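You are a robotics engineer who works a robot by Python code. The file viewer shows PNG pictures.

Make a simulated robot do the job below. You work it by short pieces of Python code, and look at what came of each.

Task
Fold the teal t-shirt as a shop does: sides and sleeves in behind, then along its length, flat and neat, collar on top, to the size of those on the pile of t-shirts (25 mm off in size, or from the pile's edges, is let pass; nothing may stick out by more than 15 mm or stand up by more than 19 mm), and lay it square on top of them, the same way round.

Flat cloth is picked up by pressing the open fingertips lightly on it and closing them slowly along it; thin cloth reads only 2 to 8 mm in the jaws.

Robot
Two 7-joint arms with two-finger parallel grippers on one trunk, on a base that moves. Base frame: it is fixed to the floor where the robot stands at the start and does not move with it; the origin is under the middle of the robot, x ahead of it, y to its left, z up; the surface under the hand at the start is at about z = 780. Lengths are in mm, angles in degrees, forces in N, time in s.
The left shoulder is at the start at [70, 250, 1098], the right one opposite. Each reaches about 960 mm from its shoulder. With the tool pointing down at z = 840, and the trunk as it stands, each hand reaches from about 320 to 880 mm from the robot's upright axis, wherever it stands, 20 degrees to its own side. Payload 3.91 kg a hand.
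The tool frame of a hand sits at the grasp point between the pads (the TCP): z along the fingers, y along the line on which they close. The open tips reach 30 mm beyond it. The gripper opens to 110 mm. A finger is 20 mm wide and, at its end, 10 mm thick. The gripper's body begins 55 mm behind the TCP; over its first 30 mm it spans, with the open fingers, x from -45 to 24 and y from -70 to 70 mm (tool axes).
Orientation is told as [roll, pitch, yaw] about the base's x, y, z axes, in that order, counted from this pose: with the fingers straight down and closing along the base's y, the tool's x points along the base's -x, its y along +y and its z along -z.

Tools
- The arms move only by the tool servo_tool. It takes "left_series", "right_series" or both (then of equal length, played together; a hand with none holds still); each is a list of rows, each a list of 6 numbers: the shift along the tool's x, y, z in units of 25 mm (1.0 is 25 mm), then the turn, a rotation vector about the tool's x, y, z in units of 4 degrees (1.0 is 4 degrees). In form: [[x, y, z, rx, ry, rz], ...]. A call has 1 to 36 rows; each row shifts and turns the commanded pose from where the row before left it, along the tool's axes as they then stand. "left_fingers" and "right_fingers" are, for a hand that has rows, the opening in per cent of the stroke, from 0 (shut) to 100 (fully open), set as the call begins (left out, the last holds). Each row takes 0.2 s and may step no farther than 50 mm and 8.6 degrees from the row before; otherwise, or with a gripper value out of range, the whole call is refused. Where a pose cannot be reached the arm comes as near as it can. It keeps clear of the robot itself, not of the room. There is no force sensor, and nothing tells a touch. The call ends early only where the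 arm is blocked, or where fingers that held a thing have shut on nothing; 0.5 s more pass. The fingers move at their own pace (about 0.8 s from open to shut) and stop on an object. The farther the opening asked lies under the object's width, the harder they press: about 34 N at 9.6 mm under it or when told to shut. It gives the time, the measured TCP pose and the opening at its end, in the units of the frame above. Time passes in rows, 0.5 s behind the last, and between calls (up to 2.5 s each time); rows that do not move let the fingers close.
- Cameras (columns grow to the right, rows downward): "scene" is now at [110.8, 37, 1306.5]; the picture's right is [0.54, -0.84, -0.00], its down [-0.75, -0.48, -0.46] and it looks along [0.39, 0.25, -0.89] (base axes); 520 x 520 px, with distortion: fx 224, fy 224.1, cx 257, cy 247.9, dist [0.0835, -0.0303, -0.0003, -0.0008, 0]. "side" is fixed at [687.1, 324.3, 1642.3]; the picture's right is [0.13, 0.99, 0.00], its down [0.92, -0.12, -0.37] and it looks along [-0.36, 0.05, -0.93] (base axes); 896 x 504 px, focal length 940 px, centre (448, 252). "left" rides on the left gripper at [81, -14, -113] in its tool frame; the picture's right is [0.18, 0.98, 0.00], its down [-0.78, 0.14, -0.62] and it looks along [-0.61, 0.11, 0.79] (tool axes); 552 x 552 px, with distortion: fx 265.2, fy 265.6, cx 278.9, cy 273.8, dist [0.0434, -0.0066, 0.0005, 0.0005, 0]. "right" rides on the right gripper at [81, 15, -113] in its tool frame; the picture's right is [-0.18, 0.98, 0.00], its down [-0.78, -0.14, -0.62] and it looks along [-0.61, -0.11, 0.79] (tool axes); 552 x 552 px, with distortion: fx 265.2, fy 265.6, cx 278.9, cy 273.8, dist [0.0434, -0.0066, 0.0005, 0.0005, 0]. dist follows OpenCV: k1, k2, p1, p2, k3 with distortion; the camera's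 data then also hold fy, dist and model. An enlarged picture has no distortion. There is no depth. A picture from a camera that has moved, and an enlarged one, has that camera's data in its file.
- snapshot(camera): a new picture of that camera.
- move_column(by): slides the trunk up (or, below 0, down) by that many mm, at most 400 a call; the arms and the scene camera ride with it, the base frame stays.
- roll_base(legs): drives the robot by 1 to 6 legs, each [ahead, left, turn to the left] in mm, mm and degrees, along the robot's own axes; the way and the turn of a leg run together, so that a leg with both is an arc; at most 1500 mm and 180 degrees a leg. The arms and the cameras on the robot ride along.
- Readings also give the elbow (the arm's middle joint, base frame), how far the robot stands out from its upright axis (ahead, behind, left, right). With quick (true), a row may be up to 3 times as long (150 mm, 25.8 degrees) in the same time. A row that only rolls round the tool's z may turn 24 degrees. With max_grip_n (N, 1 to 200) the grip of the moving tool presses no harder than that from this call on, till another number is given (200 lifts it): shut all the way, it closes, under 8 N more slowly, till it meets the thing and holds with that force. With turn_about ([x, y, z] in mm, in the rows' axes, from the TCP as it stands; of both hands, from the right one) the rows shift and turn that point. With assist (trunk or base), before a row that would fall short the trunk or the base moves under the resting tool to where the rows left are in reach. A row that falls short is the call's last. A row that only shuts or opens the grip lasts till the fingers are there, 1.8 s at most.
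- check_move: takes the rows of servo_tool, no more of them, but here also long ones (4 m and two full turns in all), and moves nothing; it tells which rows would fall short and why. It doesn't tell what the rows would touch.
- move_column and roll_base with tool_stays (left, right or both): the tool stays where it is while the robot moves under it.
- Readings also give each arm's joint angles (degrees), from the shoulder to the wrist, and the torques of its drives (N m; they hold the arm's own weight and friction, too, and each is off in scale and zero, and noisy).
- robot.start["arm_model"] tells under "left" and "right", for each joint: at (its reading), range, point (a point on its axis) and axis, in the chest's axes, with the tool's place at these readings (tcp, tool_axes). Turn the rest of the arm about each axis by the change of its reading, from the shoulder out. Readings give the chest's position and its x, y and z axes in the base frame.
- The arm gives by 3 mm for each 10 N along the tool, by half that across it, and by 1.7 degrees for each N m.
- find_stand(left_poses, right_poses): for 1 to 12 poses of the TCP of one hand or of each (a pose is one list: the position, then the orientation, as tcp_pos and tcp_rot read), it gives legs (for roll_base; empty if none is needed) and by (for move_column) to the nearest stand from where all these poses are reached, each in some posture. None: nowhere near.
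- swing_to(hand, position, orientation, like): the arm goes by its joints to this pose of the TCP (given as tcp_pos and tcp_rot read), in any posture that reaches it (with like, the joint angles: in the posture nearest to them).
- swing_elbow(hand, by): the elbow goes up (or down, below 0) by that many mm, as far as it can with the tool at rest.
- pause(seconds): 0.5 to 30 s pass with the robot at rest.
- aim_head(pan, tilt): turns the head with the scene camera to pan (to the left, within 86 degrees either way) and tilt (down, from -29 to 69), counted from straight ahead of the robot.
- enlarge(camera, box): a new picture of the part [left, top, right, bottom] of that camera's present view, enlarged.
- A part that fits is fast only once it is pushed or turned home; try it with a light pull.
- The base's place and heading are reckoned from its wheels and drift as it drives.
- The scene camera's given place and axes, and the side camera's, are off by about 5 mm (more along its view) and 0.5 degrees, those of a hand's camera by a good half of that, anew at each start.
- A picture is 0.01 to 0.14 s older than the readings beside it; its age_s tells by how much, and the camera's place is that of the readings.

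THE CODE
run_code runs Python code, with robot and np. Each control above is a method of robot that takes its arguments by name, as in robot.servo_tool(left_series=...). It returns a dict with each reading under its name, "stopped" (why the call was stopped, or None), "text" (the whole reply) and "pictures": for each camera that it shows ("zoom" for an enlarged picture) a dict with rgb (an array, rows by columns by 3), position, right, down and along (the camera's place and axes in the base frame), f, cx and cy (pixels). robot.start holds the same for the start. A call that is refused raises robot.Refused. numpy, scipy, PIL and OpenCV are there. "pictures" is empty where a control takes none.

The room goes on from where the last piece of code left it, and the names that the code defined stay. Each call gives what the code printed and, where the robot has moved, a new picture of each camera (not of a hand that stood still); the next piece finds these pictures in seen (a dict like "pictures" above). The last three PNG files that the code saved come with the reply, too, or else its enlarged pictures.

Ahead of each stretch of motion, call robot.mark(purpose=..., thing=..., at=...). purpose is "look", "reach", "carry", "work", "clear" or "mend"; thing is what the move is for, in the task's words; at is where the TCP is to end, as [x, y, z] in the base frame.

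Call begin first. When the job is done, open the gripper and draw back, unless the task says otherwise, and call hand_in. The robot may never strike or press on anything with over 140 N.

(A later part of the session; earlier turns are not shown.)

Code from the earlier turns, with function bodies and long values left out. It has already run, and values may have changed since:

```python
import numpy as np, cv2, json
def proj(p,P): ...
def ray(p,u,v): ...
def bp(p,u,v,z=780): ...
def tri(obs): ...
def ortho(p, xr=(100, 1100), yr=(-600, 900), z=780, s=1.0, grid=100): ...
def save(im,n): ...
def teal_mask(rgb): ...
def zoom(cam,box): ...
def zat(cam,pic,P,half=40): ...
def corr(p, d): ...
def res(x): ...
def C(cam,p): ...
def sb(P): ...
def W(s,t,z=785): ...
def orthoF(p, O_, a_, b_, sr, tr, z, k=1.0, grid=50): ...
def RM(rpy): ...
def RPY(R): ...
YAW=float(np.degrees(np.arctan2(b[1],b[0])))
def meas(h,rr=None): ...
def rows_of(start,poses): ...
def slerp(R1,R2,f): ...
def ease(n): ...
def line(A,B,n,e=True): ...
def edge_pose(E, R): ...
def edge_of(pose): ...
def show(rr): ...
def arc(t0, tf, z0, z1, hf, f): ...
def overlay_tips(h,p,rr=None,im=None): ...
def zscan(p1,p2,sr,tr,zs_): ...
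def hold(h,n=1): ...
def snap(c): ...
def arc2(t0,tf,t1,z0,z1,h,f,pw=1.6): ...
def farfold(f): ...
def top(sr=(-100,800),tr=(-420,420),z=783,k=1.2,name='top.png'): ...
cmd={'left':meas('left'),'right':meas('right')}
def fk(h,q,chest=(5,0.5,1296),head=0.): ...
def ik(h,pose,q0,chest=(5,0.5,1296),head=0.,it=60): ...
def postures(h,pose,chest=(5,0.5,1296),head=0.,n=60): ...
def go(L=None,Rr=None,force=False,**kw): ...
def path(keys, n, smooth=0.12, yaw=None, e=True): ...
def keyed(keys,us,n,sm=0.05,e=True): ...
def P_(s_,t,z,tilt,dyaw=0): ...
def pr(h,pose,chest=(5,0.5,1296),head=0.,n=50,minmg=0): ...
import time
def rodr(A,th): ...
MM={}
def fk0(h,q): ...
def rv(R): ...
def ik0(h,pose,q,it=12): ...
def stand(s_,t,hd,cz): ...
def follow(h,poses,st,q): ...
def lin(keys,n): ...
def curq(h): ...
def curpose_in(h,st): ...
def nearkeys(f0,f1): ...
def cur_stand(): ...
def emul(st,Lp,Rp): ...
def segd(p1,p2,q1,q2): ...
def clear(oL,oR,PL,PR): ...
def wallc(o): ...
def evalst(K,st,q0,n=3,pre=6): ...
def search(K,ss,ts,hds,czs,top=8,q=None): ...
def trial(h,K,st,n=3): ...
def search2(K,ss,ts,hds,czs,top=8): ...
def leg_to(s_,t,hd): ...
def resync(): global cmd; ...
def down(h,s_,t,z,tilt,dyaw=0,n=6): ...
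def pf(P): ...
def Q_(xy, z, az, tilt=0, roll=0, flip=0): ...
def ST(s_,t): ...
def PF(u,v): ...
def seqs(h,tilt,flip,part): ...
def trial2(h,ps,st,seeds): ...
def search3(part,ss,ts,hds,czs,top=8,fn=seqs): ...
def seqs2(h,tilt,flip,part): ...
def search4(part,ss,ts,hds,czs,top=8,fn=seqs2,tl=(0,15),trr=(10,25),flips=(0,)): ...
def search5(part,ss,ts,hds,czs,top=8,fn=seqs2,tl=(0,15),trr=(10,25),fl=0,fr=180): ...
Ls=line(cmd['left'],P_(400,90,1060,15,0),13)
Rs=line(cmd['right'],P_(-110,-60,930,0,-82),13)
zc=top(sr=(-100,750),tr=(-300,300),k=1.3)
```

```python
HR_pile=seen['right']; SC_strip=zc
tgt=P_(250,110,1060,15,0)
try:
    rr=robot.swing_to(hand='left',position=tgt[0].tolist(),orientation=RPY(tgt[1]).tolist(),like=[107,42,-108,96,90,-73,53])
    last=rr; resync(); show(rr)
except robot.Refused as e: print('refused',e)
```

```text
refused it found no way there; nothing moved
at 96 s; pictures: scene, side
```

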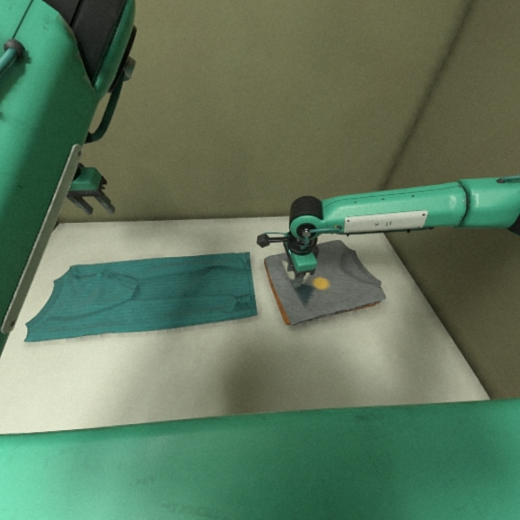

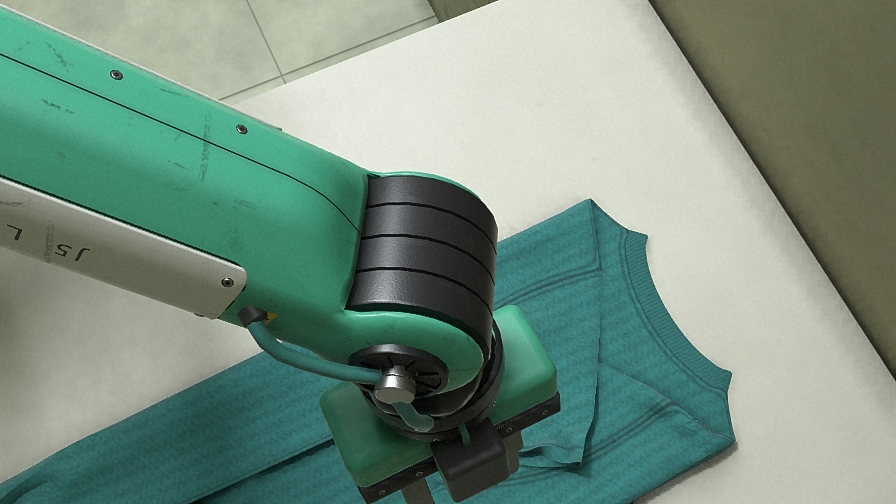

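```python
from scipy.optimize import minimize
st=cur_stand(); H,c=st
_,_,RP,_=fk0('right',curq('right')); RP=RP@H.T+c
def segcost(qa,qb,n=9,verbose=False):
    pen=0; Ts=[]; L=0
    for f in np.linspace(0,1,n):
        T,Q,pts,_=fk0('left',qa+f*(qb-qa)); Ts.append(H@T+c); tip=H@(T+Q[:,2]*30)+c; pw=pts@H.T+c
        for P,r_ in ((tip,60),(pw[3],90),(pw[5],75),(Ts[-1]-H@Q[:,2]*90,110)):
            s_,t=sb(P); pen+=max(0,s_+r_-790)**2+max(0,t+r_-350)**2+max(0,840-(P[2]-r_))**2+max(0,P[2]+r_-1750)**2
            for k in (3,5): pen+=max(0,r_+110-np.linalg.norm(P-RP[k]))**2
            pl=H.T@(P-c); pen+=max(0,min(200+r_-pl[0],260+r_-abs(pl[1])))**2*(1 if pl[2]<330 else 0)*(0 if P is pw[3] else 1)
        if verbose: print('    ',sb(Ts[-1]),round(Ts[-1][2]),'elbow',sb(pw[3]),round(pw[3][2]))
    Ts=np.array(Ts); d=Ts[-1]-Ts[0]; u=np.clip((Ts-Ts[0])@d/max(1,d@d),0,1); dev=np.linalg.norm(Ts-Ts[0]-u[:,None]*d,axis=1).max()
    sink=min(Ts[0,2],Ts[-1,2])-Ts[:,2].min(); L=np.linalg.norm(np.diff(Ts,axis=0),axis=1).sum()
    if verbose: print('   dev',round(dev),'sink',round(sink),'len',round(L),'pen',round(pen))
    return pen*0.05+max(0,dev-160)**2+max(0,sink-25)**2+L+1.0*np.abs(qb-qa).max()
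qa=curq('left'); rg=MM['left']['rg']
def tot(x,qe):
    Q=[qa]+list(x.reshape(-1,7))+[qe]; return sum(segcost(A,B) for A,B in zip(Q[:-1],Q[1:]))
tgt=P_(200,110,1000,15,0); best=[]
ends=[ik0('left',(H.T@(tgt[0]-c),H.T@tgt[1]),sd_,40)[0] for sd_ in ([100,30,-108,90,90,-73,60],[100,30,-108,90,-90,73,-120])]
print(np.round(ends)); t0=time.time()
for qe in ends:
  for nv,x0 in ((1,[75,15,10,35,75,0,90]),(1,[60,20,0,70,0,-40,0]),(2,[85,0,90,50,70,20,100,65,35,-50,50,60,-30,60]),(2,[70,-10,70,70,120,60,60,50,40,-40,70,0,-60,0])):
    r_=minimize(tot,np.array(x0,float),args=(qe,),method='L-BFGS-B',bounds=list(zip(np.tile(rg[:,0]+6,nv),np.tile(rg[:,1]-6,nv))),options=dict(maxiter=40,eps=0.05))
    best.append((r_.fun,r_.x,qe)); print(nv,round(r_.fun),np.round(r_.x),time.time()-t0)
```

```text
[[ 101.   36. -109.   95.   85.  -70.   60.]
 [ 101.   36. -109.   95.  -95.   69. -120.]]
1 6469 [108.  21. 117.   8.  10. -73.  90.] 1.590395212173462
1 5257 [   0.   14.   47.  136.  -30. -101.   -0.] 2.933243751525879
2 1440 [ 49. -17.  51.  64.  39.  42. 100.  22.  48. -12.  69. 140. -60.  60.] 7.6084184646606445
2 1329 [ 58. -17.  85.  67.  99. -77.  60.  27.  42. -24. 114. -10. -81.  -0.] 14.685528993606567
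1 5586 [102.  40. -55.   8.  49. 109.  24.] 15.858295440673828
1 4233 [ -29.   17.   64.  127. -158.   57.   -1.] 17.61825180053711
2 1242 [ 65. -17.  51.  55.  48. 109.  91.  30.  43. -11.  51. -10. 109.  10.] 22.12642002105713
2 1521 [ 45. -17.  62.  75. 135. -35.  60.  18.  63. -30.  99. -59. -14. -40.] 27.915608644485474
at 96 s; pictures: none, as the robot has not moved
```

```python
best.sort(key=lambda b_:b_[0]); ref=[]
for fun,x,qe in best[:3]:
    nv=len(x)//7
    r_=minimize(tot,x,args=(qe,),method='L-BFGS-B',bounds=list(zip(np.tile(rg[:,0]+9,nv),np.tile(rg[:,1]-12,nv))),options=dict(maxiter=120,eps=0.02))
    ref.append((r_.fun,r_.x,qe)); print(round(r_.fun),np.round(r_.x),np.round(qe))
    Q=[qa]+list(r_.x.reshape(-1,7))+[qe]
    for A,B in zip(Q[:-1],Q[1:]): segcost(A,B,5,True)
```

```text
1140 [ 60. -14.  65.  25.  -4. 103.  47.  47.  30. -29.  36. -23. 103. -41.] [ 101.   36. -109.   95.  -95.   69. -120.]
     [398.5  89.2] 1097 elbow [ 149.3 -172.8] 1455
     [488.4  98. ] 1086 elbow [ 161.9 -119.4] 1362
     [535.2 108.9] 1097 elbow [173.1 -94.5] 1257
     [503.4 145. ] 1097 elbow [ 182.6 -100.1] 1150
     [383.8 174.8] 1027 elbow [ 190.3 -135.9] 1047
   dev 138 sink 0 len 330 pen 0
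     [383.8 174.8] 1027 elbow [ 190.3 -135.9] 1047
     [423.7 180.3] 1112 elbow [ 261.3 -137.4] 1028
     [407.1 182.2] 1146 elbow [ 330.3 -151.4] 1014
     [371.4 175.6] 1106 elbow [ 396.5 -176.7] 1006
     [358.5 141. ] 998 elbow [ 459.5 -212. ] 1005
   dev 121 sink 0 len 299 pen 1
     [358.5 141. ] 998 elbow [ 459.5 -212. ] 1005
     [235.5 150.3] 1046 elbow [ 464.7 -170.7] 1072
     [173.4 136.3] 1048 elbow [ 471.5 -147.1] 1145
     [169.1 124.5] 1037 elbow [ 480.1 -141.5] 1220
     [200.  111.9] 1032 elbow [ 490.6 -153.7] 1293
   dev 40 sink 0 len 247 pen 1
1301 [  73.   -7.  116.   46.   76.  -95.   60.   46.   25.  -42.   94.  -22. -106.   -0.] [ 101.   36. -109.   95.   85.  -70.   60.]
     [398.5  89.2] 1097 elbow [ 149.3 -172.8] 1455
     [522.  189.7] 1082 elbow [ 171.4 -123.1] 1379
     [579.3 256. ] 1106 elbow [193.8 -93.7] 1291
     [552.  274.7] 1120 elbow [216.4 -86.8] 1198
     [467.9 229.8] 1081 elbow [ 239.  -103.3] 1106
   dev 117 sink 0 len 389 pen 16
     [467.9 229.8] 1081 elbow [ 239.  -103.3] 1106
     [480.3 235.9] 1132 elbow [ 297.  -114.8] 1075
     [473.5 228.8] 1122 elbow [ 345.6 -135.5] 1046
     [441.1 206.8] 1101 elbow [ 387.8 -165.7] 1016
     [346.5 155.8] 1039 elbow [ 429.2 -207.5] 987
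   dev 53 sink 0 len 236 pen 4
     [346.5 155.8] 1039 elbow [ 429.2 -207.5] 987
     [248.9 191.1] 1053 elbow [ 443.  -164.4] 1060
     [189.9 182.8] 1045 elbow [ 457.8 -141.1] 1138
     [178.6 150.6] 1031 elbow [ 473.7 -137.7] 1217
     [200.  111.9] 1032 elbow [ 490.5 -153.7] 1293
   dev 72 sink 1 len 246 pen 0
1442 [ 56. -14.  57.  61.  46.  39. 100.  23.  49.  -9.  62. 148. -62.  60.] [ 101.   36. -109.   95.   85.  -70.   60.]
     [398.5  89.2] 1097 elbow [ 149.3 -172.8] 1455
     [540.3  86. ] 1074 elbow [ 162.2 -117.2] 1356
     [627.9  95.3] 1082 elbow [173.3 -93.9] 1245
     [641.8 141.2] 1082 elbow [ 182.3 -104.5] 1132
     [579.1 207.1] 1021 elbow [ 189.  -148.7] 1025
   dev 130 sink 0 len 390 pen 0
     [579.1 207.1] 1021 elbow [ 189.  -148.7] 1025
     [647.2 248.3] 1056 elbow [ 294.3 -174.2] 977
     [632.6 265. ] 1074 elbow [ 396.9 -225.5] 952
     [576.7 226.9] 1041 elbow [ 490.1 -291.6] 957
     [543.2 121.8] 987 elbow [ 568.5 -360.4] 994
   dev 95 sink 0 len 313 pen 6
     [543.2 121.8] 987 elbow [ 568.5 -360.4] 994
     [340.7 157.7] 1015 elbow [ 547.7 -275.1] 1031
     [205.8 140. ] 1027 elbow [ 527.1 -205.8] 1098
     [160.9 115.7] 1023 elbow [ 507.7 -162.8] 1189
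     [200.  111.9] 1032 elbow [ 490.5 -153.7] 1293
   dev 42 sink 0 len 436 pen 0
at 96 s; pictures: none, as the robot has not moved
```

```python
fun,x,qe=ref[0]; ok=True
for qv in list(x.reshape(-1,7))+[qe]:
    T,Q,_,_=fk0('left',qv)
    try:
        rr=robot.swing_to(hand='left',position=(H@T+c).tolist(),orientation=RPY(H@Q).tolist(),like=[float(v) for v in qv])
    except robot.Refused as e: print('refused',e); break
    last=rr; resync(); print(rr['t'],rr['stopped'],rr['left_joint angles'],np.round(qv))
    if np.abs(curq('left')-qv).max()>25: print('other posture'); break
show(last)
```

```text
refused it found no way there; nothing moved
t 95.8 stopped None chest [108.7, -212.9, 1230.6] base [105.8, -211.2, 17.2]
left tcp [ 609.8  337.7 1091.8] [0.3, -14.6, 17.1] w 44.2 edge s,t,z [399.7  90.8] 1060.2 err [ 1.1 -0.2  0.2]
    q [127.8, -19.4, 136.5, 97.2, 68.0, 51.5, 119.3] tq [20.93, 4.05, -3.72, -4.82, 0.17, -0.28, -0.09] elb [429.3, 21.9, 1453.2]
right tcp [ 614.9 -195.6  959.5] [0.1, 0.0, -64.9] w 43.5 edge s,t,z [-111.6  -59.4] 929.5 err [ 1.  -1.3 -0.5]
    q [91.8, 38.0, -104.8, 116.1, -95.2, 77.0, -19.5] tq [24.8, 0.48, 4.3, -0.76, -0.08, 0.29, -0.13] elb [624.0, -557.1, 1236.2]
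at 96 s; pictures: scene, side
```

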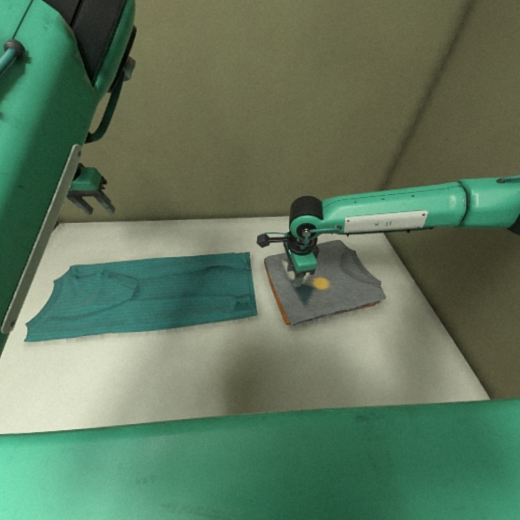

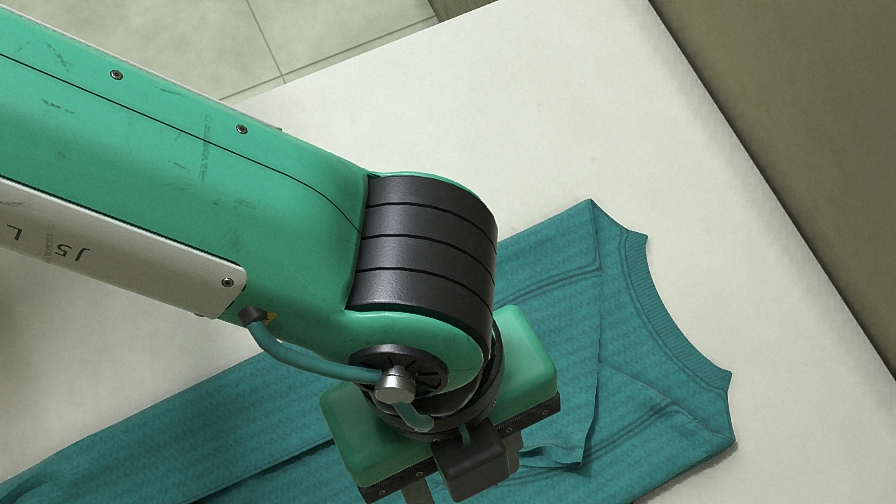

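```python
lo=np.array([-40,0,-135,20,-140,-85,-150.]); hi=np.array([150,70,135,125,140,85,150.])
ref2=[]; rs=np.random.RandomState(1); t0=time.time()
for qe in ends:
  for k in range(5):
    x0=np.array([70,5,70,50,rs.uniform(-60,110),rs.uniform(-70,70),rs.uniform(0,120),50,35,-35,60,rs.uniform(-80,100),rs.uniform(-70,70),rs.uniform(-60,80)])
    r_=minimize(tot,x0,args=(qe,),method='L-BFGS-B',bounds=list(zip(np.tile(lo,2),np.tile(hi,2))),options=dict(maxiter=60,eps=0.03))
    ref2.append((r_.fun,r_.x,qe))
ref2.sort(key=lambda b_:b_[0])
for fun,x,qe in ref2[:4]:
    print(round(fun),np.round(x),np.round(qe)); Q=[qa]+list(x.reshape(-1,7))+[qe]
    for A,B in zip(Q[:-1],Q[1:]): segcost(A,B,3,True)
```

```text
1313 [ 60.   0.  59.  21.  -2.  85.  47.  42.  37. -24.  38. -19.  85. -35.] [ 101.   36. -109.   95.  -95.   69. -120.]
     [398.5  89.2] 1097 elbow [ 149.3 -172.8] 1455
     [621.4 113. ] 1118 elbow [221.3 -85.7] 1259
     [537.3 211. ] 1035 elbow [ 286.7 -128.4] 1045
   dev 151 sink 0 len 379 pen 0
     [537.3 211. ] 1035 elbow [ 286.7 -128.4] 1045
     [546.9 203. ] 1130 elbow [ 402.1 -175.1] 1011
     [465.3 170.1] 993 elbow [ 503.6 -250.5] 1003
   dev 97 sink 0 len 260 pen 2
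     [465.3 170.1] 993 elbow [ 503.6 -250.5] 1003
     [195.5 160. ] 1053 elbow [ 493.2 -163.7] 1136
     [200.  111.9] 1032 elbow [ 490.6 -153.7] 1293
   dev 53 sink 0 len 329 pen 2
1315 [ 57.   0.  52.  26.   4.  85.  35.  39.  40. -24.  41. -17.  85. -35.] [ 101.   36. -109.   95.  -95.   69. -120.]
     [398.5  89.2] 1097 elbow [ 149.3 -172.8] 1455
     [633.7  96.8] 1119 elbow [221.5 -85.1] 1249
     [546.9 192.4] 1033 elbow [ 285.4 -138.8] 1026
   dev 155 sink 0 len 391 pen 0
     [546.9 192.4] 1033 elbow [ 285.4 -138.8] 1026
     [549.8 187. ] 1128 elbow [ 409.7 -188.9] 997
     [480.2 152. ] 995 elbow [ 518.3 -268.6] 1001
   dev 96 sink 0 len 250 pen 1
     [480.2 152. ] 995 elbow [ 518.3 -268.6] 1001
     [199.7 148.5] 1044 elbow [ 500.8 -171. ] 1130
     [200.  111.9] 1032 elbow [ 490.6 -153.7] 1293
   dev 38 sink 0 len 323 pen 1
1317 [ 53.   0.  47.  33.  13.  85.  36.  35.  42. -19.  44. -14.  85. -30.] [ 101.   36. -109.   95.  -95.   69. -120.]
     [398.5  89.2] 1097 elbow [ 149.3 -172.8] 1455
     [645.2  73.6] 1112 elbow [221.5 -84.7] 1236
     [566.  160.6] 1032 elbow [ 284.1 -152.6] 1005
   dev 142 sink 0 len 390 pen 0
     [566.  160.6] 1032 elbow [ 284.1 -152.6] 1005
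     [569.2 157.3] 1124 elbow [ 418.9 -209.4] 979
     [515.5 126.6] 1003 elbow [ 534.8 -295.1] 997
   dev 92 sink 0 len 228 pen 0
     [515.5 126.6] 1003 elbow [ 534.8 -295.1] 997
     [206.1 138.8] 1043 elbow [ 509.2 -180.7] 1121
     [200.  111.9] 1032 elbow [ 490.6 -153.7] 1293
   dev 29 sink 0 len 342 pen 0
1502 [ 49.   0.  32.  44.  33.  85.  40.  11.  49. -18.  90.  10.  22.  18.] [ 101.   36. -109.   95.   85.  -70.   60.]
     [398.5  89.2] 1097 elbow [ 149.3 -172.8] 1455
     [662.5  49. ] 1132 elbow [221.4 -84.8] 1224
     [561.3 138.7] 1062 elbow [ 280.1 -167.9] 984
   dev 152 sink 0 len 421 pen 0
     [561.3 138.7] 1062 elbow [ 280.1 -167.9] 984
     [572.2 145.9] 1155 elbow [ 437.  -280.7] 928
     [424.  120.4] 997 elbow [ 566.5 -409.1] 972
   dev 94 sink 0 len 312 pen 3
     [424.  120.4] 997 elbow [ 566.5 -409.1] 972
     [177.8 204. ] 1023 elbow [ 526.5 -220.4] 1070
     [200.  111.9] 1032 elbow [ 490.5 -153.7] 1293
   dev 95 sink 0 len 356 pen 0
at 96 s; pictures: none, as the robot has not moved
```

```python
def swing(qv):
    global last
    T,Q,_,_=fk0('left',np.array(qv,float)); H,c=cur_stand()
    try:
        rr=robot.swing_to(hand='left',position=(H@T+c).tolist(),orientation=RPY(H@Q).tolist(),like=[float(v) for v in qv])
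    except robot.Refused as e: print('refused',e,np.round(qv)); return False
    last=rr; resync(); print(rr['t'],rr['stopped'],rr['left_joint angles'],np.round(qv))
    return np.abs(curq('left')-qv).max()<25
fun,x,qe=ref2[2]
for qv in list(x.reshape(-1,7))+[qe]:
    if not swing(qv): break
show(last)
```

```text
refused it found no way there; nothing moved [53.  0. 47. 33. 13. 85. 36.]
t 95.8 stopped None chest [108.7, -212.9, 1230.6] base [105.8, -211.2, 17.2]
left tcp [ 609.8  337.7 1091.8] [0.3, -14.6, 17.1] w 44.2 edge s,t,z [399.7  90.8] 1060.2 err [ 1.1 -0.2  0.2]
    q [127.8, -19.4, 136.5, 97.2, 68.0, 51.5, 119.3] tq [20.93, 4.05, -3.72, -4.82, 0.17, -0.28, -0.09] elb [429.3, 21.9, 1453.2]
right tcp [ 614.9 -195.6  959.5] [0.1, 0.0, -64.9] w 43.5 edge s,t,z [-111.6  -59.4] 929.5 err [ 1.  -1.3 -0.5]
    q [91.8, 38.0, -104.8, 116.1, -95.2, 77.0, -19.5] tq [24.8, 0.48, 4.3, -0.76, -0.08, 0.29, -0.13] elb [624.0, -557.1, 1236.2]
at 96 s; pictures: scene, side
```

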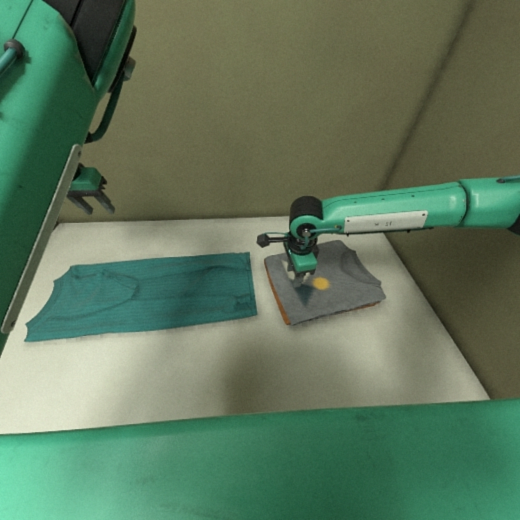

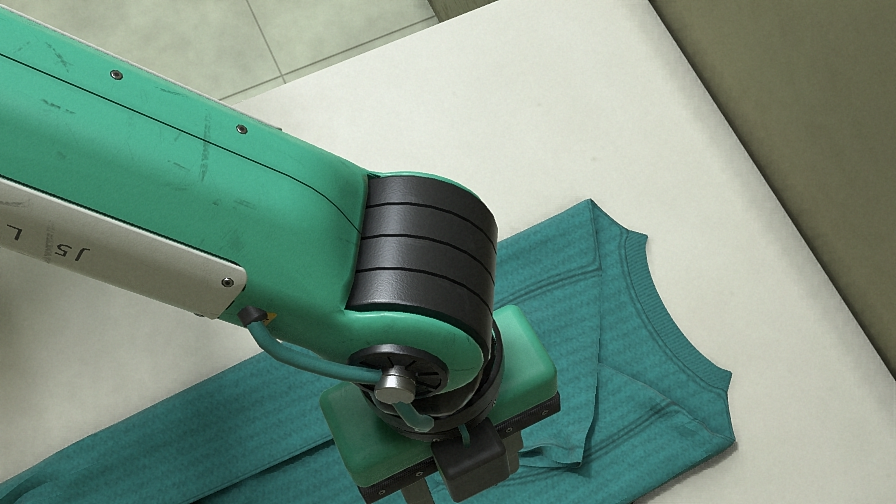

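```python
v1=x.reshape(-1,7)[0]
for f in (0.7,0.5,0.3,0.1):
    qv=qa+f*(v1-qa); T,Q,_,_=fk0('left',qv); print(f,sb(H@T+c),RPY(H@Q))
    ok=swing(qv)
    if last['t']>96: break
show(last)
```

```text
0.7 [656.   98.4] [ -70.8   64.5 -117.2]
98.4 None [76.9, -6.8, 76.1, 53.8, 26.7, 73.7, 61.5] [76. -6. 74. 52. 29. 75. 61.]
t 98.4 stopped None chest [109.1, -212.4, 1230.5] base [105.8, -211.2, 17.2]
left tcp [ 539.3  584.9 1122.2] [-71.3, 64.6, -117.6] w 44.2 edge s,t,z [679.6  81.4] 1109.0 err [0. 0. 0.]
    q [76.9, -6.8, 76.1, 53.8, 26.7, 73.7, 61.5] tq [26.31, 5.08, -4.6, 1.02, -1.29, -0.31, -0.05] elb [478.9, 133.0, 1145.1]
right tcp [ 614.  -195.2  959.7] [0.2, 0.0, -64.9] w 43.5 edge s,t,z [-110.9  -60.1] 929.7 err [0. 0. 0.]
    q [91.9, 38.0, -104.8, 116.3, -95.2, 77.0, -19.3] tq [24.56, 0.41, 4.33, -0.89, -0.08, 0.29, -0.13] elb [624.0, -557.1, 1236.2]
at 98 s; pictures: scene, left, side
```

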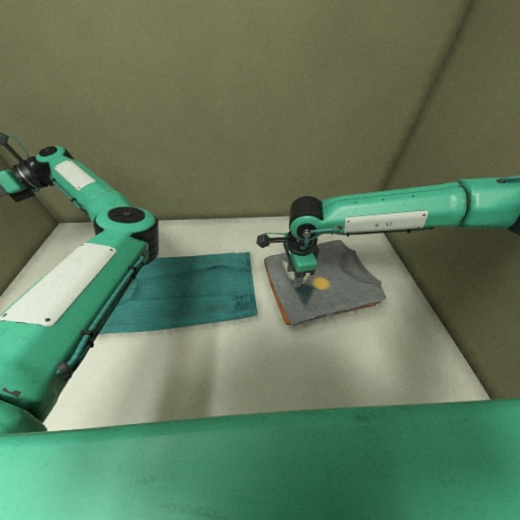

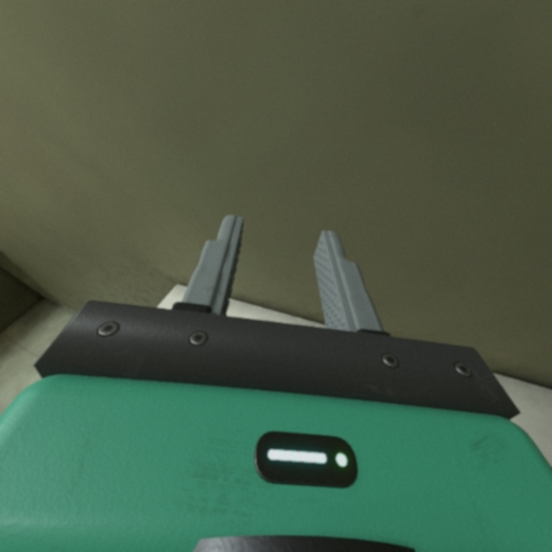

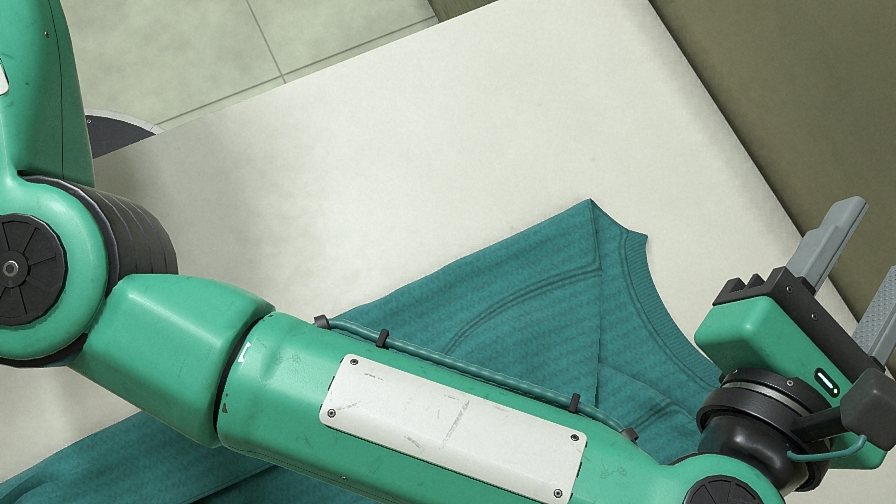

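```python
qa=curq('left'); H,c=cur_stand()
_sc=segcost
def devof(qa,qb,n=9):
    Ts=np.array([fk0('left',qa+f*(qb-qa))[0] for f in np.linspace(0,1,n)]); d=Ts[-1]-Ts[0]; u=np.clip((Ts-Ts[0])@d/max(1,d@d),0,1)
    return np.linalg.norm(Ts-Ts[0]-u[:,None]*d,axis=1).max()
def tot2(x,qe):
    Q=[qa]+list(x.reshape(-1,7))+[qe]; return sum(segcost(A,B)+max(0,devof(A,B)-90)**2 for A,B in zip(Q[:-1],Q[1:]))
lo=np.array([-40,-5,-135,42,-140,-90,-150.]); hi=np.array([150,70,135,125,140,90,150.])
ref3=[]
for x0 in ([45,25,-10,45,-10,85,-10],[40,40,-20,50,-15,85,-30],[50,15,10,45,0,85,10]):
    r_=minimize(tot2,np.array(x0,float),args=(ends[1],),method='L-BFGS-B',bounds=list(zip(lo,hi)),options=dict(maxiter=80,eps=0.03)); ref3.append((r_.fun,r_.x))
ref3.sort(key=lambda b_:b_[0]); fun,x=ref3[0]; print(round(fun),np.round(x))
for A,B in ((qa,x),(x,ends[1])): segcost(A,B,5,True)
```

```text
1226 [ 26.  30.  14.  51. -34.  90.   3.]
     [655.5  95. ] 1128 elbow [241.6 -91.3] 1147
     [697.5  49.3] 1184 elbow [ 304.4 -117.7] 1068
     [667.9  58.4] 1209 elbow [ 365.2 -167.8] 1001
     [597.6  92. ] 1151 elbow [ 422.7 -235.4] 955
     [529.5  87. ] 1001 elbow [ 476.1 -312.3] 932
   dev 89 sink 0 len 384 pen 692
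     [529.5  87. ] 1001 elbow [ 476.1 -312.3] 932
     [311.5 157.2] 1093 elbow [ 475.7 -224.8] 1003
     [165.4 145.3] 1107 elbow [ 476.9 -167.6] 1093
     [131.  122.5] 1069 elbow [ 481.7 -143.7] 1193
     [200.4 112.4] 1031 elbow [ 490.9 -153.1] 1293
   dev 89 sink 0 len 529 pen 692
at 98 s; pictures: none, as the robot has not moved
```

```python
def tot2(x,qe):
    Q=[qa]+list(x.reshape(-1,7))+[qe]; return sum(segcost(A,B)+0.3*max(0,devof(A,B)-105)**2 for A,B in zip(Q[:-1],Q[1:]))
ref3=[]; rs=np.random.RandomState(2)
lo=np.array([-40,-5,-135,36,-140,-90,-150.]); hi=np.array([150,70,135,125,140,90,150.])
for k in range(14):
    x0=np.array([45,25,0,45,-10,80,0])+rs.randn(7)*np.array([8,10,20,6,15,5,15])
    r_=minimize(tot2,np.clip(x0,lo,hi),args=(ends[1],),method='Powell',bounds=list(zip(lo,hi)),options=dict(maxiter=6,xtol=0.5,ftol=1e-3)) if k%2 else minimize(tot2,np.clip(x0,lo,hi),args=(ends[1],),method='L-BFGS-B',bounds=list(zip(lo,hi)),options=dict(maxiter=80,eps=0.03))
    ref3.append((r_.fun,r_.x))
ref3.sort(key=lambda b_:b_[0])
for fun,x in ref3[:3]:
    print(round(fun),np.round(x))
    for A,B in ((qa,x),(x,ends[1])): segcost(A,B,5,True)
```

```text
1108 [ 30.  36.   7.  45. -15.  90.  -4.]
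     [655.5  95. ] 1128 elbow [241.6 -91.3] 1147
     [707.6  51.5] 1189 elbow [ 313.9 -115.7] 1075
     [692.8  55.2] 1221 elbow [ 383.3 -163.9] 1015
     [639.7  84.6] 1178 elbow [ 448.1 -229.1] 976
     [588.1  86.5] 1050 elbow [ 506.8 -302.9] 962
   dev 107 sink 0 len 338 pen 38
     [588.1  86.5] 1050 elbow [ 506.8 -302.9] 962
     [350.5 159.8] 1121 elbow [ 499.1 -225.5] 1025
     [189.8 146.7] 1116 elbow [ 492.9 -172.9] 1107
     [145.9 122.2] 1068 elbow [ 489.9 -148.4] 1199
     [200.4 112.4] 1031 elbow [ 490.9 -153.1] 1293
   dev 101 sink 0 len 556 pen 38
1108 [ 30.  36.   7.  45. -15.  90.  -4.]
     [655.5  95. ] 1128 elbow [241.6 -91.3] 1147
     [707.7  51.4] 1189 elbow [ 314.  -115.7] 1075
     [693.   55.1] 1220 elbow [ 383.4 -164. ] 1015
     [640.1  84.5] 1178 elbow [ 448.2 -229.3] 976
     [588.6  86.3] 1050 elbow [ 507.  -303.2] 962
   dev 107 sink 0 len 338 pen 38
     [588.6  86.3] 1050 elbow [ 507.  -303.2] 962
     [351.  159.8] 1121 elbow [ 499.2 -225.6] 1025
     [190.1 146.8] 1116 elbow [ 493. -173.] 1107
     [146.  122.3] 1068 elbow [ 489.9 -148.4] 1199
     [200.4 112.4] 1031 elbow [ 490.9 -153.1] 1293
   dev 101 sink 0 len 556 pen 38
1108 [ 30.  36.   7.  45. -16.  90.  -4.]
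     [655.5  95. ] 1128 elbow [241.6 -91.3] 1147
     [707.8  51.5] 1189 elbow [ 314.1 -115.7] 1075
     [693.1  55.3] 1220 elbow [ 383.6 -164. ] 1015
     [640.3  84.7] 1177 elbow [ 448.5 -229.3] 977
     [589.3  86.4] 1049 elbow [ 507.3 -303.2] 962
   dev 107 sink 0 len 338 pen 40
     [589.3  86.4] 1049 elbow [ 507.3 -303.2] 962
     [351.8 160.2] 1121 elbow [ 499.5 -225.7] 1026
     [190.8 147.3] 1116 elbow [ 493.1 -173.1] 1107
     [146.4 122.7] 1068 elbow [ 490.  -148.5] 1199
     [200.4 112.4] 1031 elbow [ 490.9 -153.1] 1293
   dev 101 sink 0 len 556 pen 40
at 98 s; pictures: none, as the robot has not moved
```

```python
def swing_far(qv):
    q0_=curq('left'); t_=last['t']
    for f in (1,0.8,0.6,0.4):
        ok=swing(q0_+f*(np.array(qv)-q0_))
        if last['t']>t_: return ok,f
    return False,0
via=ref3[0][1]
ok,f=swing_far(via); print(ok,f)
if ok and f==1:
    ok,f=swing_far(ends[1]); print(ok,f)
show(last)
```

```text
refused it found no way there; nothing moved [ 30.  36.   7.  45. -15.  90.  -4.]
refused it found no way there; nothing moved [39. 27. 21. 47. -7. 87.  9.]
refused it found no way there; nothing moved [49. 19. 35. 49.  1. 83. 22.]
refused it found no way there; nothing moved [58. 10. 49. 50. 10. 80. 35.]
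False 0
t 98.4 stopped None chest [109.1, -212.4, 1230.5] base [105.8, -211.2, 17.2]
left tcp [ 539.3  584.9 1122.2] [-71.3, 64.6, -117.6] w 44.2 edge s,t,z [679.6  81.4] 1109.0 err [0. 0. 0.]
    q [76.9, -6.8, 76.1, 53.8, 26.7, 73.7, 61.5] tq [26.31, 5.08, -4.6, 1.02, -1.29, -0.31, -0.05] elb [478.9, 133.0, 1145.1]
right tcp [ 614.  -195.2  959.7] [0.2, 0.0, -64.9] w 43.5 edge s,t,z [-110.9  -60.1] 929.7 err [0. 0. 0.]
    q [91.9, 38.0, -104.8, 116.3, -95.2, 77.0, -19.3] tq [24.56, 0.41, 4.33, -0.89, -0.08, 0.29, -0.13] elb [624.0, -557.1, 1236.2]
at 98 s; pictures: scene, side
```

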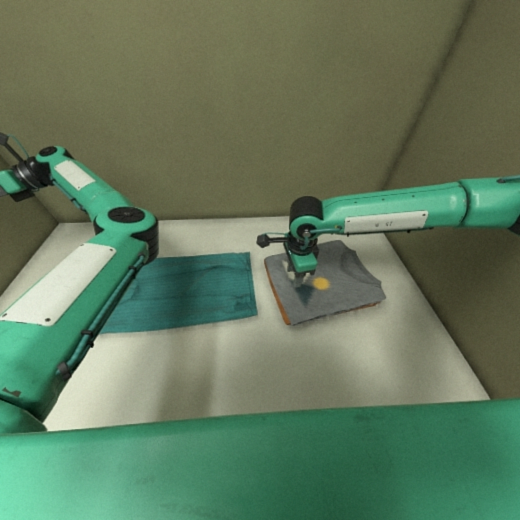

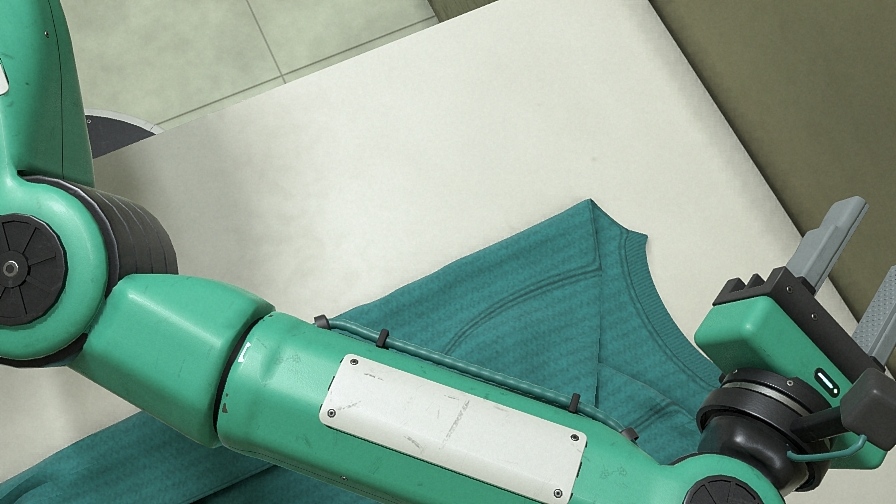

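```python
def extra(A,B,n=7):
    F=[fk0('left',A+f*(B-A)) for f in np.linspace(0,1,n)]; zl=min(F[0][0][2],F[-1][0][2]); pen=0
    for T,Q,pts,_ in F:
        pen+=max(0,(zl+50)-pts[3][2])**2
        for P in (T,pts[5]):
            s_,t=sb(H@P+c); pen+=max(0,s_-680)**2+max(0,t-235)**2
    return pen*0.1
def tot3(x,qe):
    Q=[qa]+list(x.reshape(-1,7))+[qe]; return sum(segcost(A,B)+extra(A,B) for A,B in zip(Q[:-1],Q[1:]))
lo=np.array([-40,-15,-135,25,-140,-105,-150.]); hi=np.array([150,70,135,125,140,105,150.])
tgt=P_(200,110,930,15,0); qe=ik0('left',(H.T@(tgt[0]-c),H.T@tgt[1]),ends[1],40)[0]
ref3=[]
for k in range(8):
    x0=np.array([45,20,0,35,-10,95,0])+rs.randn(7)*np.array([5,10,15,5,10,5,15])
    r_=minimize(tot3,np.clip(x0,lo,hi),args=(qe,),method='L-BFGS-B',bounds=list(zip(lo,hi)),options=dict(maxiter=80,eps=0.03)); ref3.append((r_.fun,r_.x))
ref3.sort(key=lambda b_:b_[0])
for fun,x in ref3[:2]:
    print(round(fun),np.round(x))
    for A,B in ((qa,x),(x,qe)): segcost(A,B,5,True)
```

```text
1177 [ 41.  38. -12.  31. -38. 105. -18.]
     [655.5  95. ] 1128 elbow [241.6 -91.3] 1147
     [674.6  78.8] 1248 elbow [ 316.2 -107.9] 1095
     [605.9 115.2] 1281 elbow [ 386.8 -143.4] 1051
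     [524.1 152.7] 1174 elbow [ 452.3 -193.9] 1021
     [507.8 105.5] 968 elbow [ 511.7 -254.5] 1007
   dev 161 sink 0 len 558 pen 120
     [507.8 105.5] 968 elbow [ 511.7 -254.5] 1007
     [355.6 161. ] 1008 elbow [ 501.6 -203.9] 1059
     [247.5 165.8] 1010 elbow [ 493.3 -167.9] 1121
     [197.1 147. ] 990 elbow [ 487.5 -147.9] 1189
     [200.  111.9] 962 elbow [ 484.7 -144.7] 1260
   dev 73 sink 0 len 378 pen 120
1177 [ 41.  38. -12.  31. -38. 105. -22.]
     [655.5  95. ] 1128 elbow [241.6 -91.3] 1147
     [674.7  78.7] 1248 elbow [ 316.2 -107.9] 1095
     [606.  115.1] 1281 elbow [ 386.9 -143.5] 1051
     [524.3 152.5] 1174 elbow [ 452.4 -194. ] 1021
     [508.  105.3] 968 elbow [ 511.9 -254.7] 1007
   dev 161 sink 0 len 558 pen 122
     [508.  105.3] 968 elbow [ 511.9 -254.7] 1007
     [355.5 160.7] 1007 elbow [ 501.8 -204.1] 1059
     [247.4 165.5] 1010 elbow [ 493.4 -168. ] 1121
     [197.2 146.7] 990 elbow [ 487.5 -148. ] 1189
     [200.  111.9] 962 elbow [ 484.7 -144.7] 1260
   dev 72 sink 0 len 378 pen 122
at 98 s; pictures: none, as the robot has not moved
```

```python
cands=[ref3[0][1],[44,30,-8,33,-30,100,-10],[35,42,-19,44,-14,85,-30],[47,30,-29,36,-23,103,-41],[50,22,5,30,-20,100,0]]
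for v in cands:
    v=np.array(v,float); T,Q,pts,_=fk0('left',v); print(sb(H@T+c),round((H@T+c)[2]),round((H@pts[3]+c)[2]),round(devof(qa,v)))
    t_=last['t']; ok=swing(v)
    if last['t']>t_: break
if ok: ok=swing(qe)
show(last)
```

```text
[507.8 105.5] 968 1007 161
refused it found no way there; nothing moved [ 41.  38. -12.  31. -38. 105. -18.]
[453.  151.8] 1021 996 168
refused it found no way there; nothing moved [ 44.  30.  -8.  33. -30. 100. -10.]
[516.7 130. ] 1006 996 163
refused it found no way there; nothing moved [ 35.  42. -19.  44. -14.  85. -30.]
[362.6 142. ] 1005 1006 227
refused it found no way there; nothing moved [ 47.  30. -29.  36. -23. 103. -41.]
[466.3 176. ] 1111 1010 139
refused it found no way there; nothing moved [ 50.  22.   5.  30. -20. 100.   0.]
t 98.4 stopped None chest [109.1, -212.4, 1230.5] base [105.8, -211.2, 17.2]
left tcp [ 539.3  584.9 1122.2] [-71.3, 64.6, -117.6] w 44.2 edge s,t,z [679.6  81.4] 1109.0 err [0. 0. 0.]
    q [76.9, -6.8, 76.1, 53.8, 26.7, 73.7, 61.5] tq [26.31, 5.08, -4.6, 1.02, -1.29, -0.31, -0.05] elb [478.9, 133.0, 1145.1]
right tcp [ 614.  -195.2  959.7] [0.2, 0.0, -64.9] w 43.5 edge s,t,z [-110.9  -60.1] 929.7 err [0. 0. 0.]
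    q [91.9, 38.0, -104.8, 116.3, -95.2, 77.0, -19.3] tq [24.56, 0.41, 4.33, -0.89, -0.08, 0.29, -0.13] elb [624.0, -557.1, 1236.2]
at 98 s; pictures: scene, side
```

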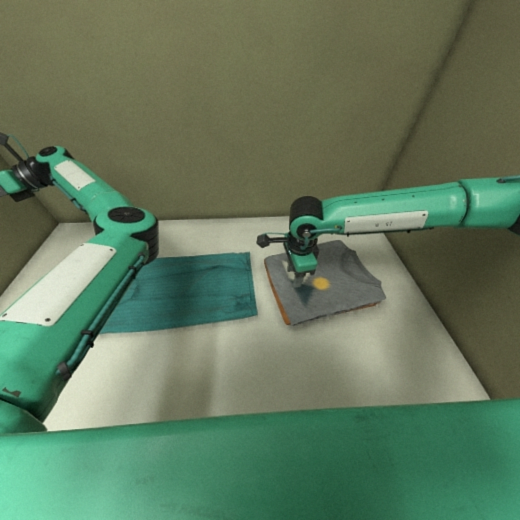

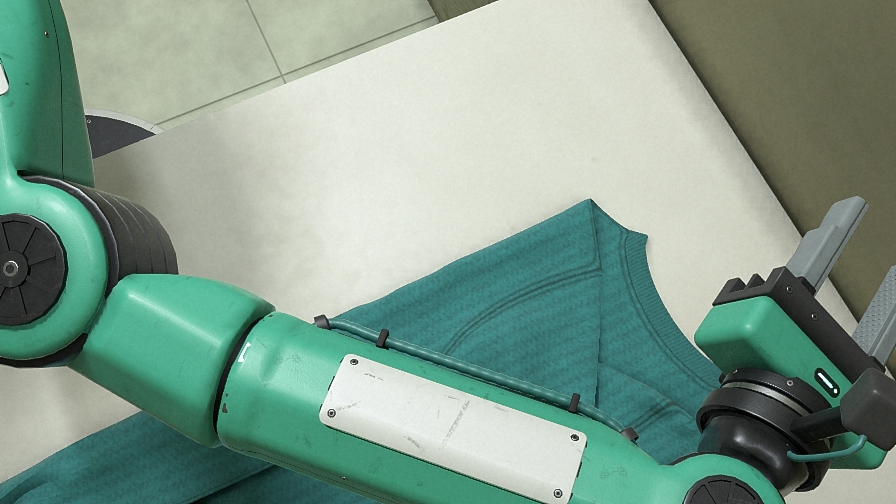

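```python
def extra(A,B,n=7):
    F=[fk0('left',A+f*(B-A)) for f in np.linspace(0,1,n)]; pen=0
    for T,Q,pts,_ in F:
        pen+=max(0,1145-(pts[3][2]+c[2]))**2
        for P in (T,pts[5]):
            s_,t=sb(H@P+c); pen+=max(0,s_-690)**2+max(0,t-260)**2
    return pen*0.2
lo=np.array([-40,-15,-135,18,-140,-105,-150.])
ref4=[]
for nv,xs in ((1,[80,15,0,25,-10,95,0]),(2,[80,5,50,22,0,95,30,80,20,-50,25,-40,95,-50]),(1,[80,15,-40,25,-40,95,-30])):
  for k in range(3):
    x0=np.array(xs,float)+rs.randn(7*nv)*4
    r_=minimize(tot3,x0,args=(ends[1],),method='L-BFGS-B',bounds=list(zip(np.tile(lo,nv),np.tile(hi,nv))),options=dict(maxiter=80,eps=0.03)); ref4.append((r_.fun,r_.x))
ref4.sort(key=lambda b_:b_[0])
for fun,x in ref4[:1]+[r_ for r_ in ref4 if len(r_[1])==7][:1]:
    print(round(fun),np.round(x)); Q=[qa]+list(x.reshape(-1,7))+[ends[1]]
    for A,B in zip(Q[:-1],Q[1:]): segcost(A,B,5,True)
```

```text
1017 [ 74.  13.  39.  18.  -5. 105.  26.  71.  40. -39.  29. -25. 105. -51.]
     [655.5  95. ] 1128 elbow [241.6 -91.3] 1147
     [654.9 110.6] 1200 elbow [276.  -90.6] 1146
     [637.8 126.2] 1254 elbow [309.8 -92.8] 1145
     [609.3 142.1] 1285 elbow [342.9 -97.7] 1144
     [577.5 155.8] 1287 elbow [ 375.1 -105.2] 1144
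   dev 41 sink 0 len 212 pen 0
     [577.5 155.8] 1287 elbow [ 375.1 -105.2] 1144
     [551.3 154.5] 1336 elbow [ 413.1 -117.7] 1145
     [510.8 163.2] 1340 elbow [ 449.1 -133.9] 1145
     [476.7 174. ] 1295 elbow [ 483.4 -153.9] 1145
     [465.8 173.5] 1209 elbow [ 516.3 -178. ] 1144
   dev 81 sink 0 len 241 pen 0
     [465.8 173.5] 1209 elbow [ 516.3 -178. ] 1144
     [335.5 186.7] 1192 elbow [ 508.1 -163.7] 1180
     [251.5 174.5] 1142 elbow [ 501.  -154.7] 1216
     [211.8 150. ] 1084 elbow [ 495.2 -151.2] 1254
     [200.4 112.4] 1031 elbow [ 490.9 -153.1] 1293
   dev 76 sink 0 len 371 pen 0
1208 [ 72.  34. -22.  18.  -8. 105. -35.]
     [655.5  95. ] 1128 elbow [241.6 -91.3] 1147
     [661.8 102.3] 1302 elbow [308.7 -92.4] 1146
     [602.4 124.9] 1394 elbow [ 371.9 -104.1] 1145
     [538.7 161.1] 1378 elbow [ 430.9 -125.4] 1144
     [529.6 178.1] 1271 elbow [ 486.  -155.8] 1144
   dev 152 sink 0 len 469 pen 0
     [529.6 178.1] 1271 elbow [ 486.  -155.8] 1144
     [349.9 202.3] 1291 elbow [ 484.3 -146.7] 1183
     [230.  189.2] 1221 elbow [ 484.3 -143.4] 1221
     [189.6 159.3] 1121 elbow [ 486.5 -145.6] 1257
     [200.4 112.4] 1031 elbow [ 490.9 -153.1] 1293
   dev 146 sink 0 len 536 pen 0
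at 98 s; pictures: none, as the robot has not moved
```

```python
one=[r_ for r_ in ref4 if len(r_[1])==7][0][1]; two=ref4[0][1].reshape(-1,7)
t_=last['t']; ok=swing(one)
if last['t']==t_:
    ok=swing(two[0])
    if ok: ok=swing(two[1])
if ok: ok=swing(ends[1])
show(last)
```

```text
101.9 None [70.0, 33.7, -16.2, 21.2, -11.9, 103.6, -33.6] [ 72.  34. -22.  18.  -8. 105. -35.]
105.5 None [100.5, 36.9, -106.8, 95.9, -95.8, 71.1, -119.4] [ 101.   36. -109.   95.  -95.   69. -120.]
t 105.5 stopped None chest [108.5, -212.3, 1230.9] base [105.8, -211.1, 17.2]
left tcp [ 686.2  154.1 1031. ] [-0.1, -14.7, 17.3] w 44.2 edge s,t,z [201.5 109.7] 999.4 err [0. 0. 0.]
    q [100.5, 36.9, -106.8, 95.9, -95.8, 71.1, -119.4] tq [21.69, 1.04, 8.6, -2.25, -0.25, -0.3, -0.04] elb [344.0, 357.0, 1286.2]
right tcp [ 613.7 -195.2  959.5] [0.1, 0.0, -64.9] w 43.5 edge s,t,z [-110.8  -60.5] 929.5 err [0. 0. 0.]
    q [91.8, 38.0, -104.8, 116.2, -95.2, 77.0, -19.4] tq [25.44, 0.76, 4.31, -0.69, -0.09, 0.27, -0.11] elb [624.0, -557.1, 1236.2]
at 106 s; pictures: scene, left, side
```

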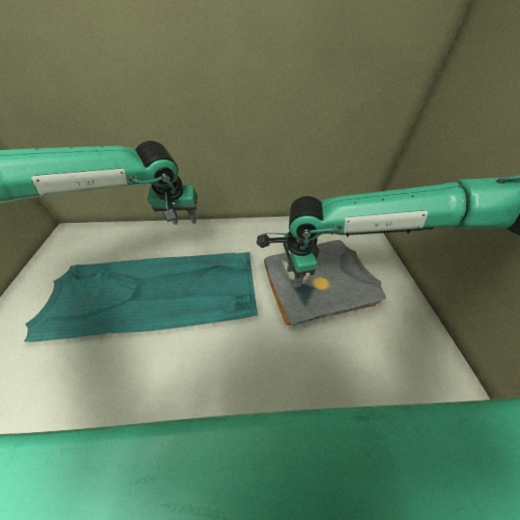

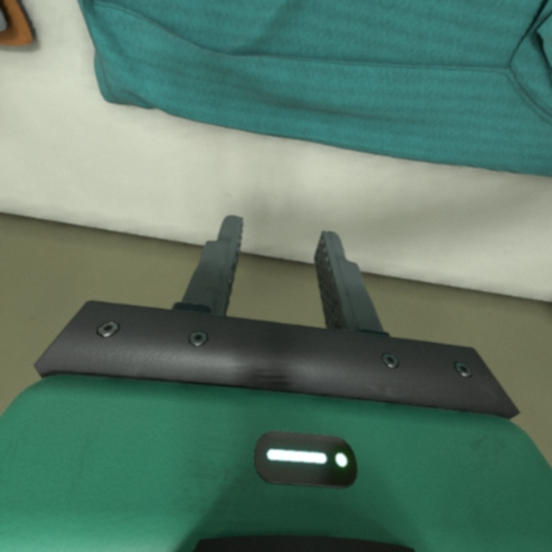

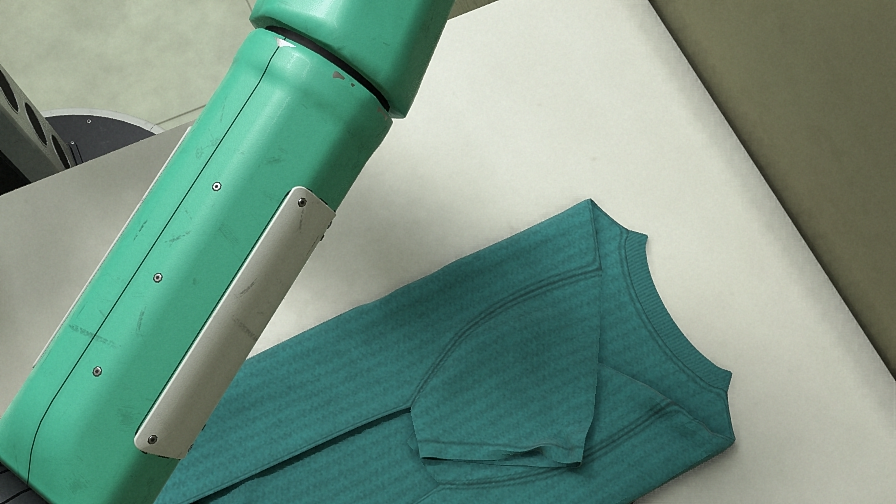

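```python
AZ=YAW+2.3
def hemseq(h,tilt,roll_end,n=3):
    sg=1 if h=='left' else -1; fl=0 if h=='left' else -180
    K=[Q_(ST(26+4*sg,38+95*sg),783,AZ,tilt,0,fl),Q_(ST(35,38+95*sg),1100,AZ,tilt,0,fl),Q_(ST(365,24+95*sg),815,AZ,tilt,roll_end,fl)]
    ps=[K[0]]
    for A,B in zip(K[:-1],K[1:]): ps+=line(A,B,n,False)
    return ps
def transit(h,st,goal,n=6):
    A=curpose_in(h,st)
    if h=='right':
        mid=(0.5*(A[0]+goal[0]),slerp(A[1],goal[1],0.5)); return line(A,goal,n,False)
    return line(A,goal,n,False)
out=[]
for s_ in (22,80,140,200,260):
  for t in (-500,-550):
    for hd in (-25,-15,-5,0,10):
      for tl,tr_,re in ((10,25,0),(10,25,20),(10,25,-15)):
        st=stand(s_,t,hd,1230); o={};P={}; w=0;mg=99
        for h,tilt in (('left',tl),('right',tr_)):
            ps=hemseq(h,tilt,re); tr2=transit(h,st,ps[0]); o[h]=follow(h,tr2+ps,st,curq(h))[len(tr2):]; P[h]=ps
            w=max(w,max(x[1] for x in o[h])); rg=MM[h]['rg']; mg=min(mg,min(np.minimum(x[0]-rg[:,0],rg[:,1]-x[0]).min() for x in o[h]))
        if w<2: out.append((round(mg),round(clear(o['left'],o['right'],P['left'],P['right'])),round(min(wallc(o['left']),wallc(o['right']))),s_,t,hd,re))
out.sort(key=lambda r_:-min(r_[0]*4,r_[1]+15,r_[2]))
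for r_ in out[:14]: print(r_)
print([r_ for r_ in out if r_[3]==22])
```

```text
(18, 93, 140, 260, -550, -15, -15)
(14, 81, 141, 140, -550, 0, -15)
(13, 88, 142, 140, -550, -5, -15)
(13, 93, 135, 200, -500, -15, -15)
(13, 93, 126, 260, -500, -15, -15)
(12, 93, 151, 200, -550, -15, -15)
(12, 85, 108, 200, -550, -5, 0)
(12, 85, 150, 200, -550, -5, -15)
(12, 93, 124, 260, -500, -25, -15)
(12, 93, 67, 260, -500, -15, 0)
(12, 93, 83, 260, -550, -15, 0)
(11, 93, 135, 260, -550, -25, -15)
(10, 78, 138, 80, -550, 0, -15)
(10, 93, 138, 140, -500, -5, -15)
[(8, 51, 144, 22, -550, 10, -15), (4, 33, 144, 22, -550, 10, 0), (2, 52, 150, 22, -500, 10, 0), (2, 70, 150, 22, -500, 10, -15), (1, 82, 141, 22, -500, 0, -15), (1, 68, 139, 22, -550, 0, -15)]
at 106 s; pictures: none, as the robot has not moved
```

```python
def hemseq(h,tilt,roll_end,n=3,sf=50):
    sg=1 if h=='left' else -1; fl=0 if h=='left' else -180
    K=[Q_(ST(26+4*sg,38+95*sg),783,AZ,tilt,0,fl),Q_(ST(sf-135,42+95*sg),1075,AZ,tilt,15,fl),Q_(ST(sf,37+95*sg),1070,AZ,tilt,5,fl),Q_(ST(sf+290,25+95*sg),805,AZ,tilt,roll_end,fl)]
    ps=[K[0]]
    for A,B in zip(K[:-1],K[1:]): ps+=line(A,B,n,False)
    return ps
out=[]
for s_ in (80,110,140,170,200):
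  for t in (-500,-530,-560):
    for hd in (-25,-15,-10,-5,0,5):
      for tl,tr_,re in ((15,25,0),(15,25,15)):
        st=stand(s_,t,hd,1230); o={};P={}; w=0;mg=99
        for h,tilt in (('left',tl),('right',tr_)):
            ps=hemseq(h,tilt,re); tr2=transit(h,st,ps[0]); o[h]=follow(h,tr2+ps,st,curq(h))[len(tr2):]; P[h]=ps
            w=max(w,max(x[1] for x in o[h])); rg=MM[h]['rg']; mg=min(mg,min(np.minimum(x[0]-rg[:,0],rg[:,1]-x[0]).min() for x in o[h]))
        if w<2: out.append((round(mg),round(clear(o['left'],o['right'],P['left'],P['right'])),round(min(wallc(o['left']),wallc(o['right']))),s_,t,hd,re))
out.sort(key=lambda r_:-min(r_[0]*4,r_[1]+15,r_[2]))
for r_ in out[:8]:
    st=stand(*r_[3:6],1230); pp_={}
    for h,tilt in (('left',15),('right',25)):
        ps=hemseq(h,tilt,r_[6],6); pp_[h]=transit(h,st,ps[0],12)+ps
    print(r_,emul(st,pp_['left'],pp_['right'])[:200])
```

```text
(13, 76, 97, 170, -560, -5, 0) every row is in reach
(12, 81, 103, 200, -530, -10, 0) every row is in reach
(12, 80, 111, 200, -560, -10, 0) every row is in reach
(11, 81, 90, 170, -530, -5, 0) every row is in reach
(11, 81, 99, 200, -530, -5, 0) every row is in reach
(10, 63, 83, 110, -560, 0, 0) every row is in reach
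(10, 68, 87, 140, -560, 0, 0) every row is in reach
(10, 81, 96, 200, -500, -10, 0) every row is in reach
at 106 s; pictures: scene, side
```

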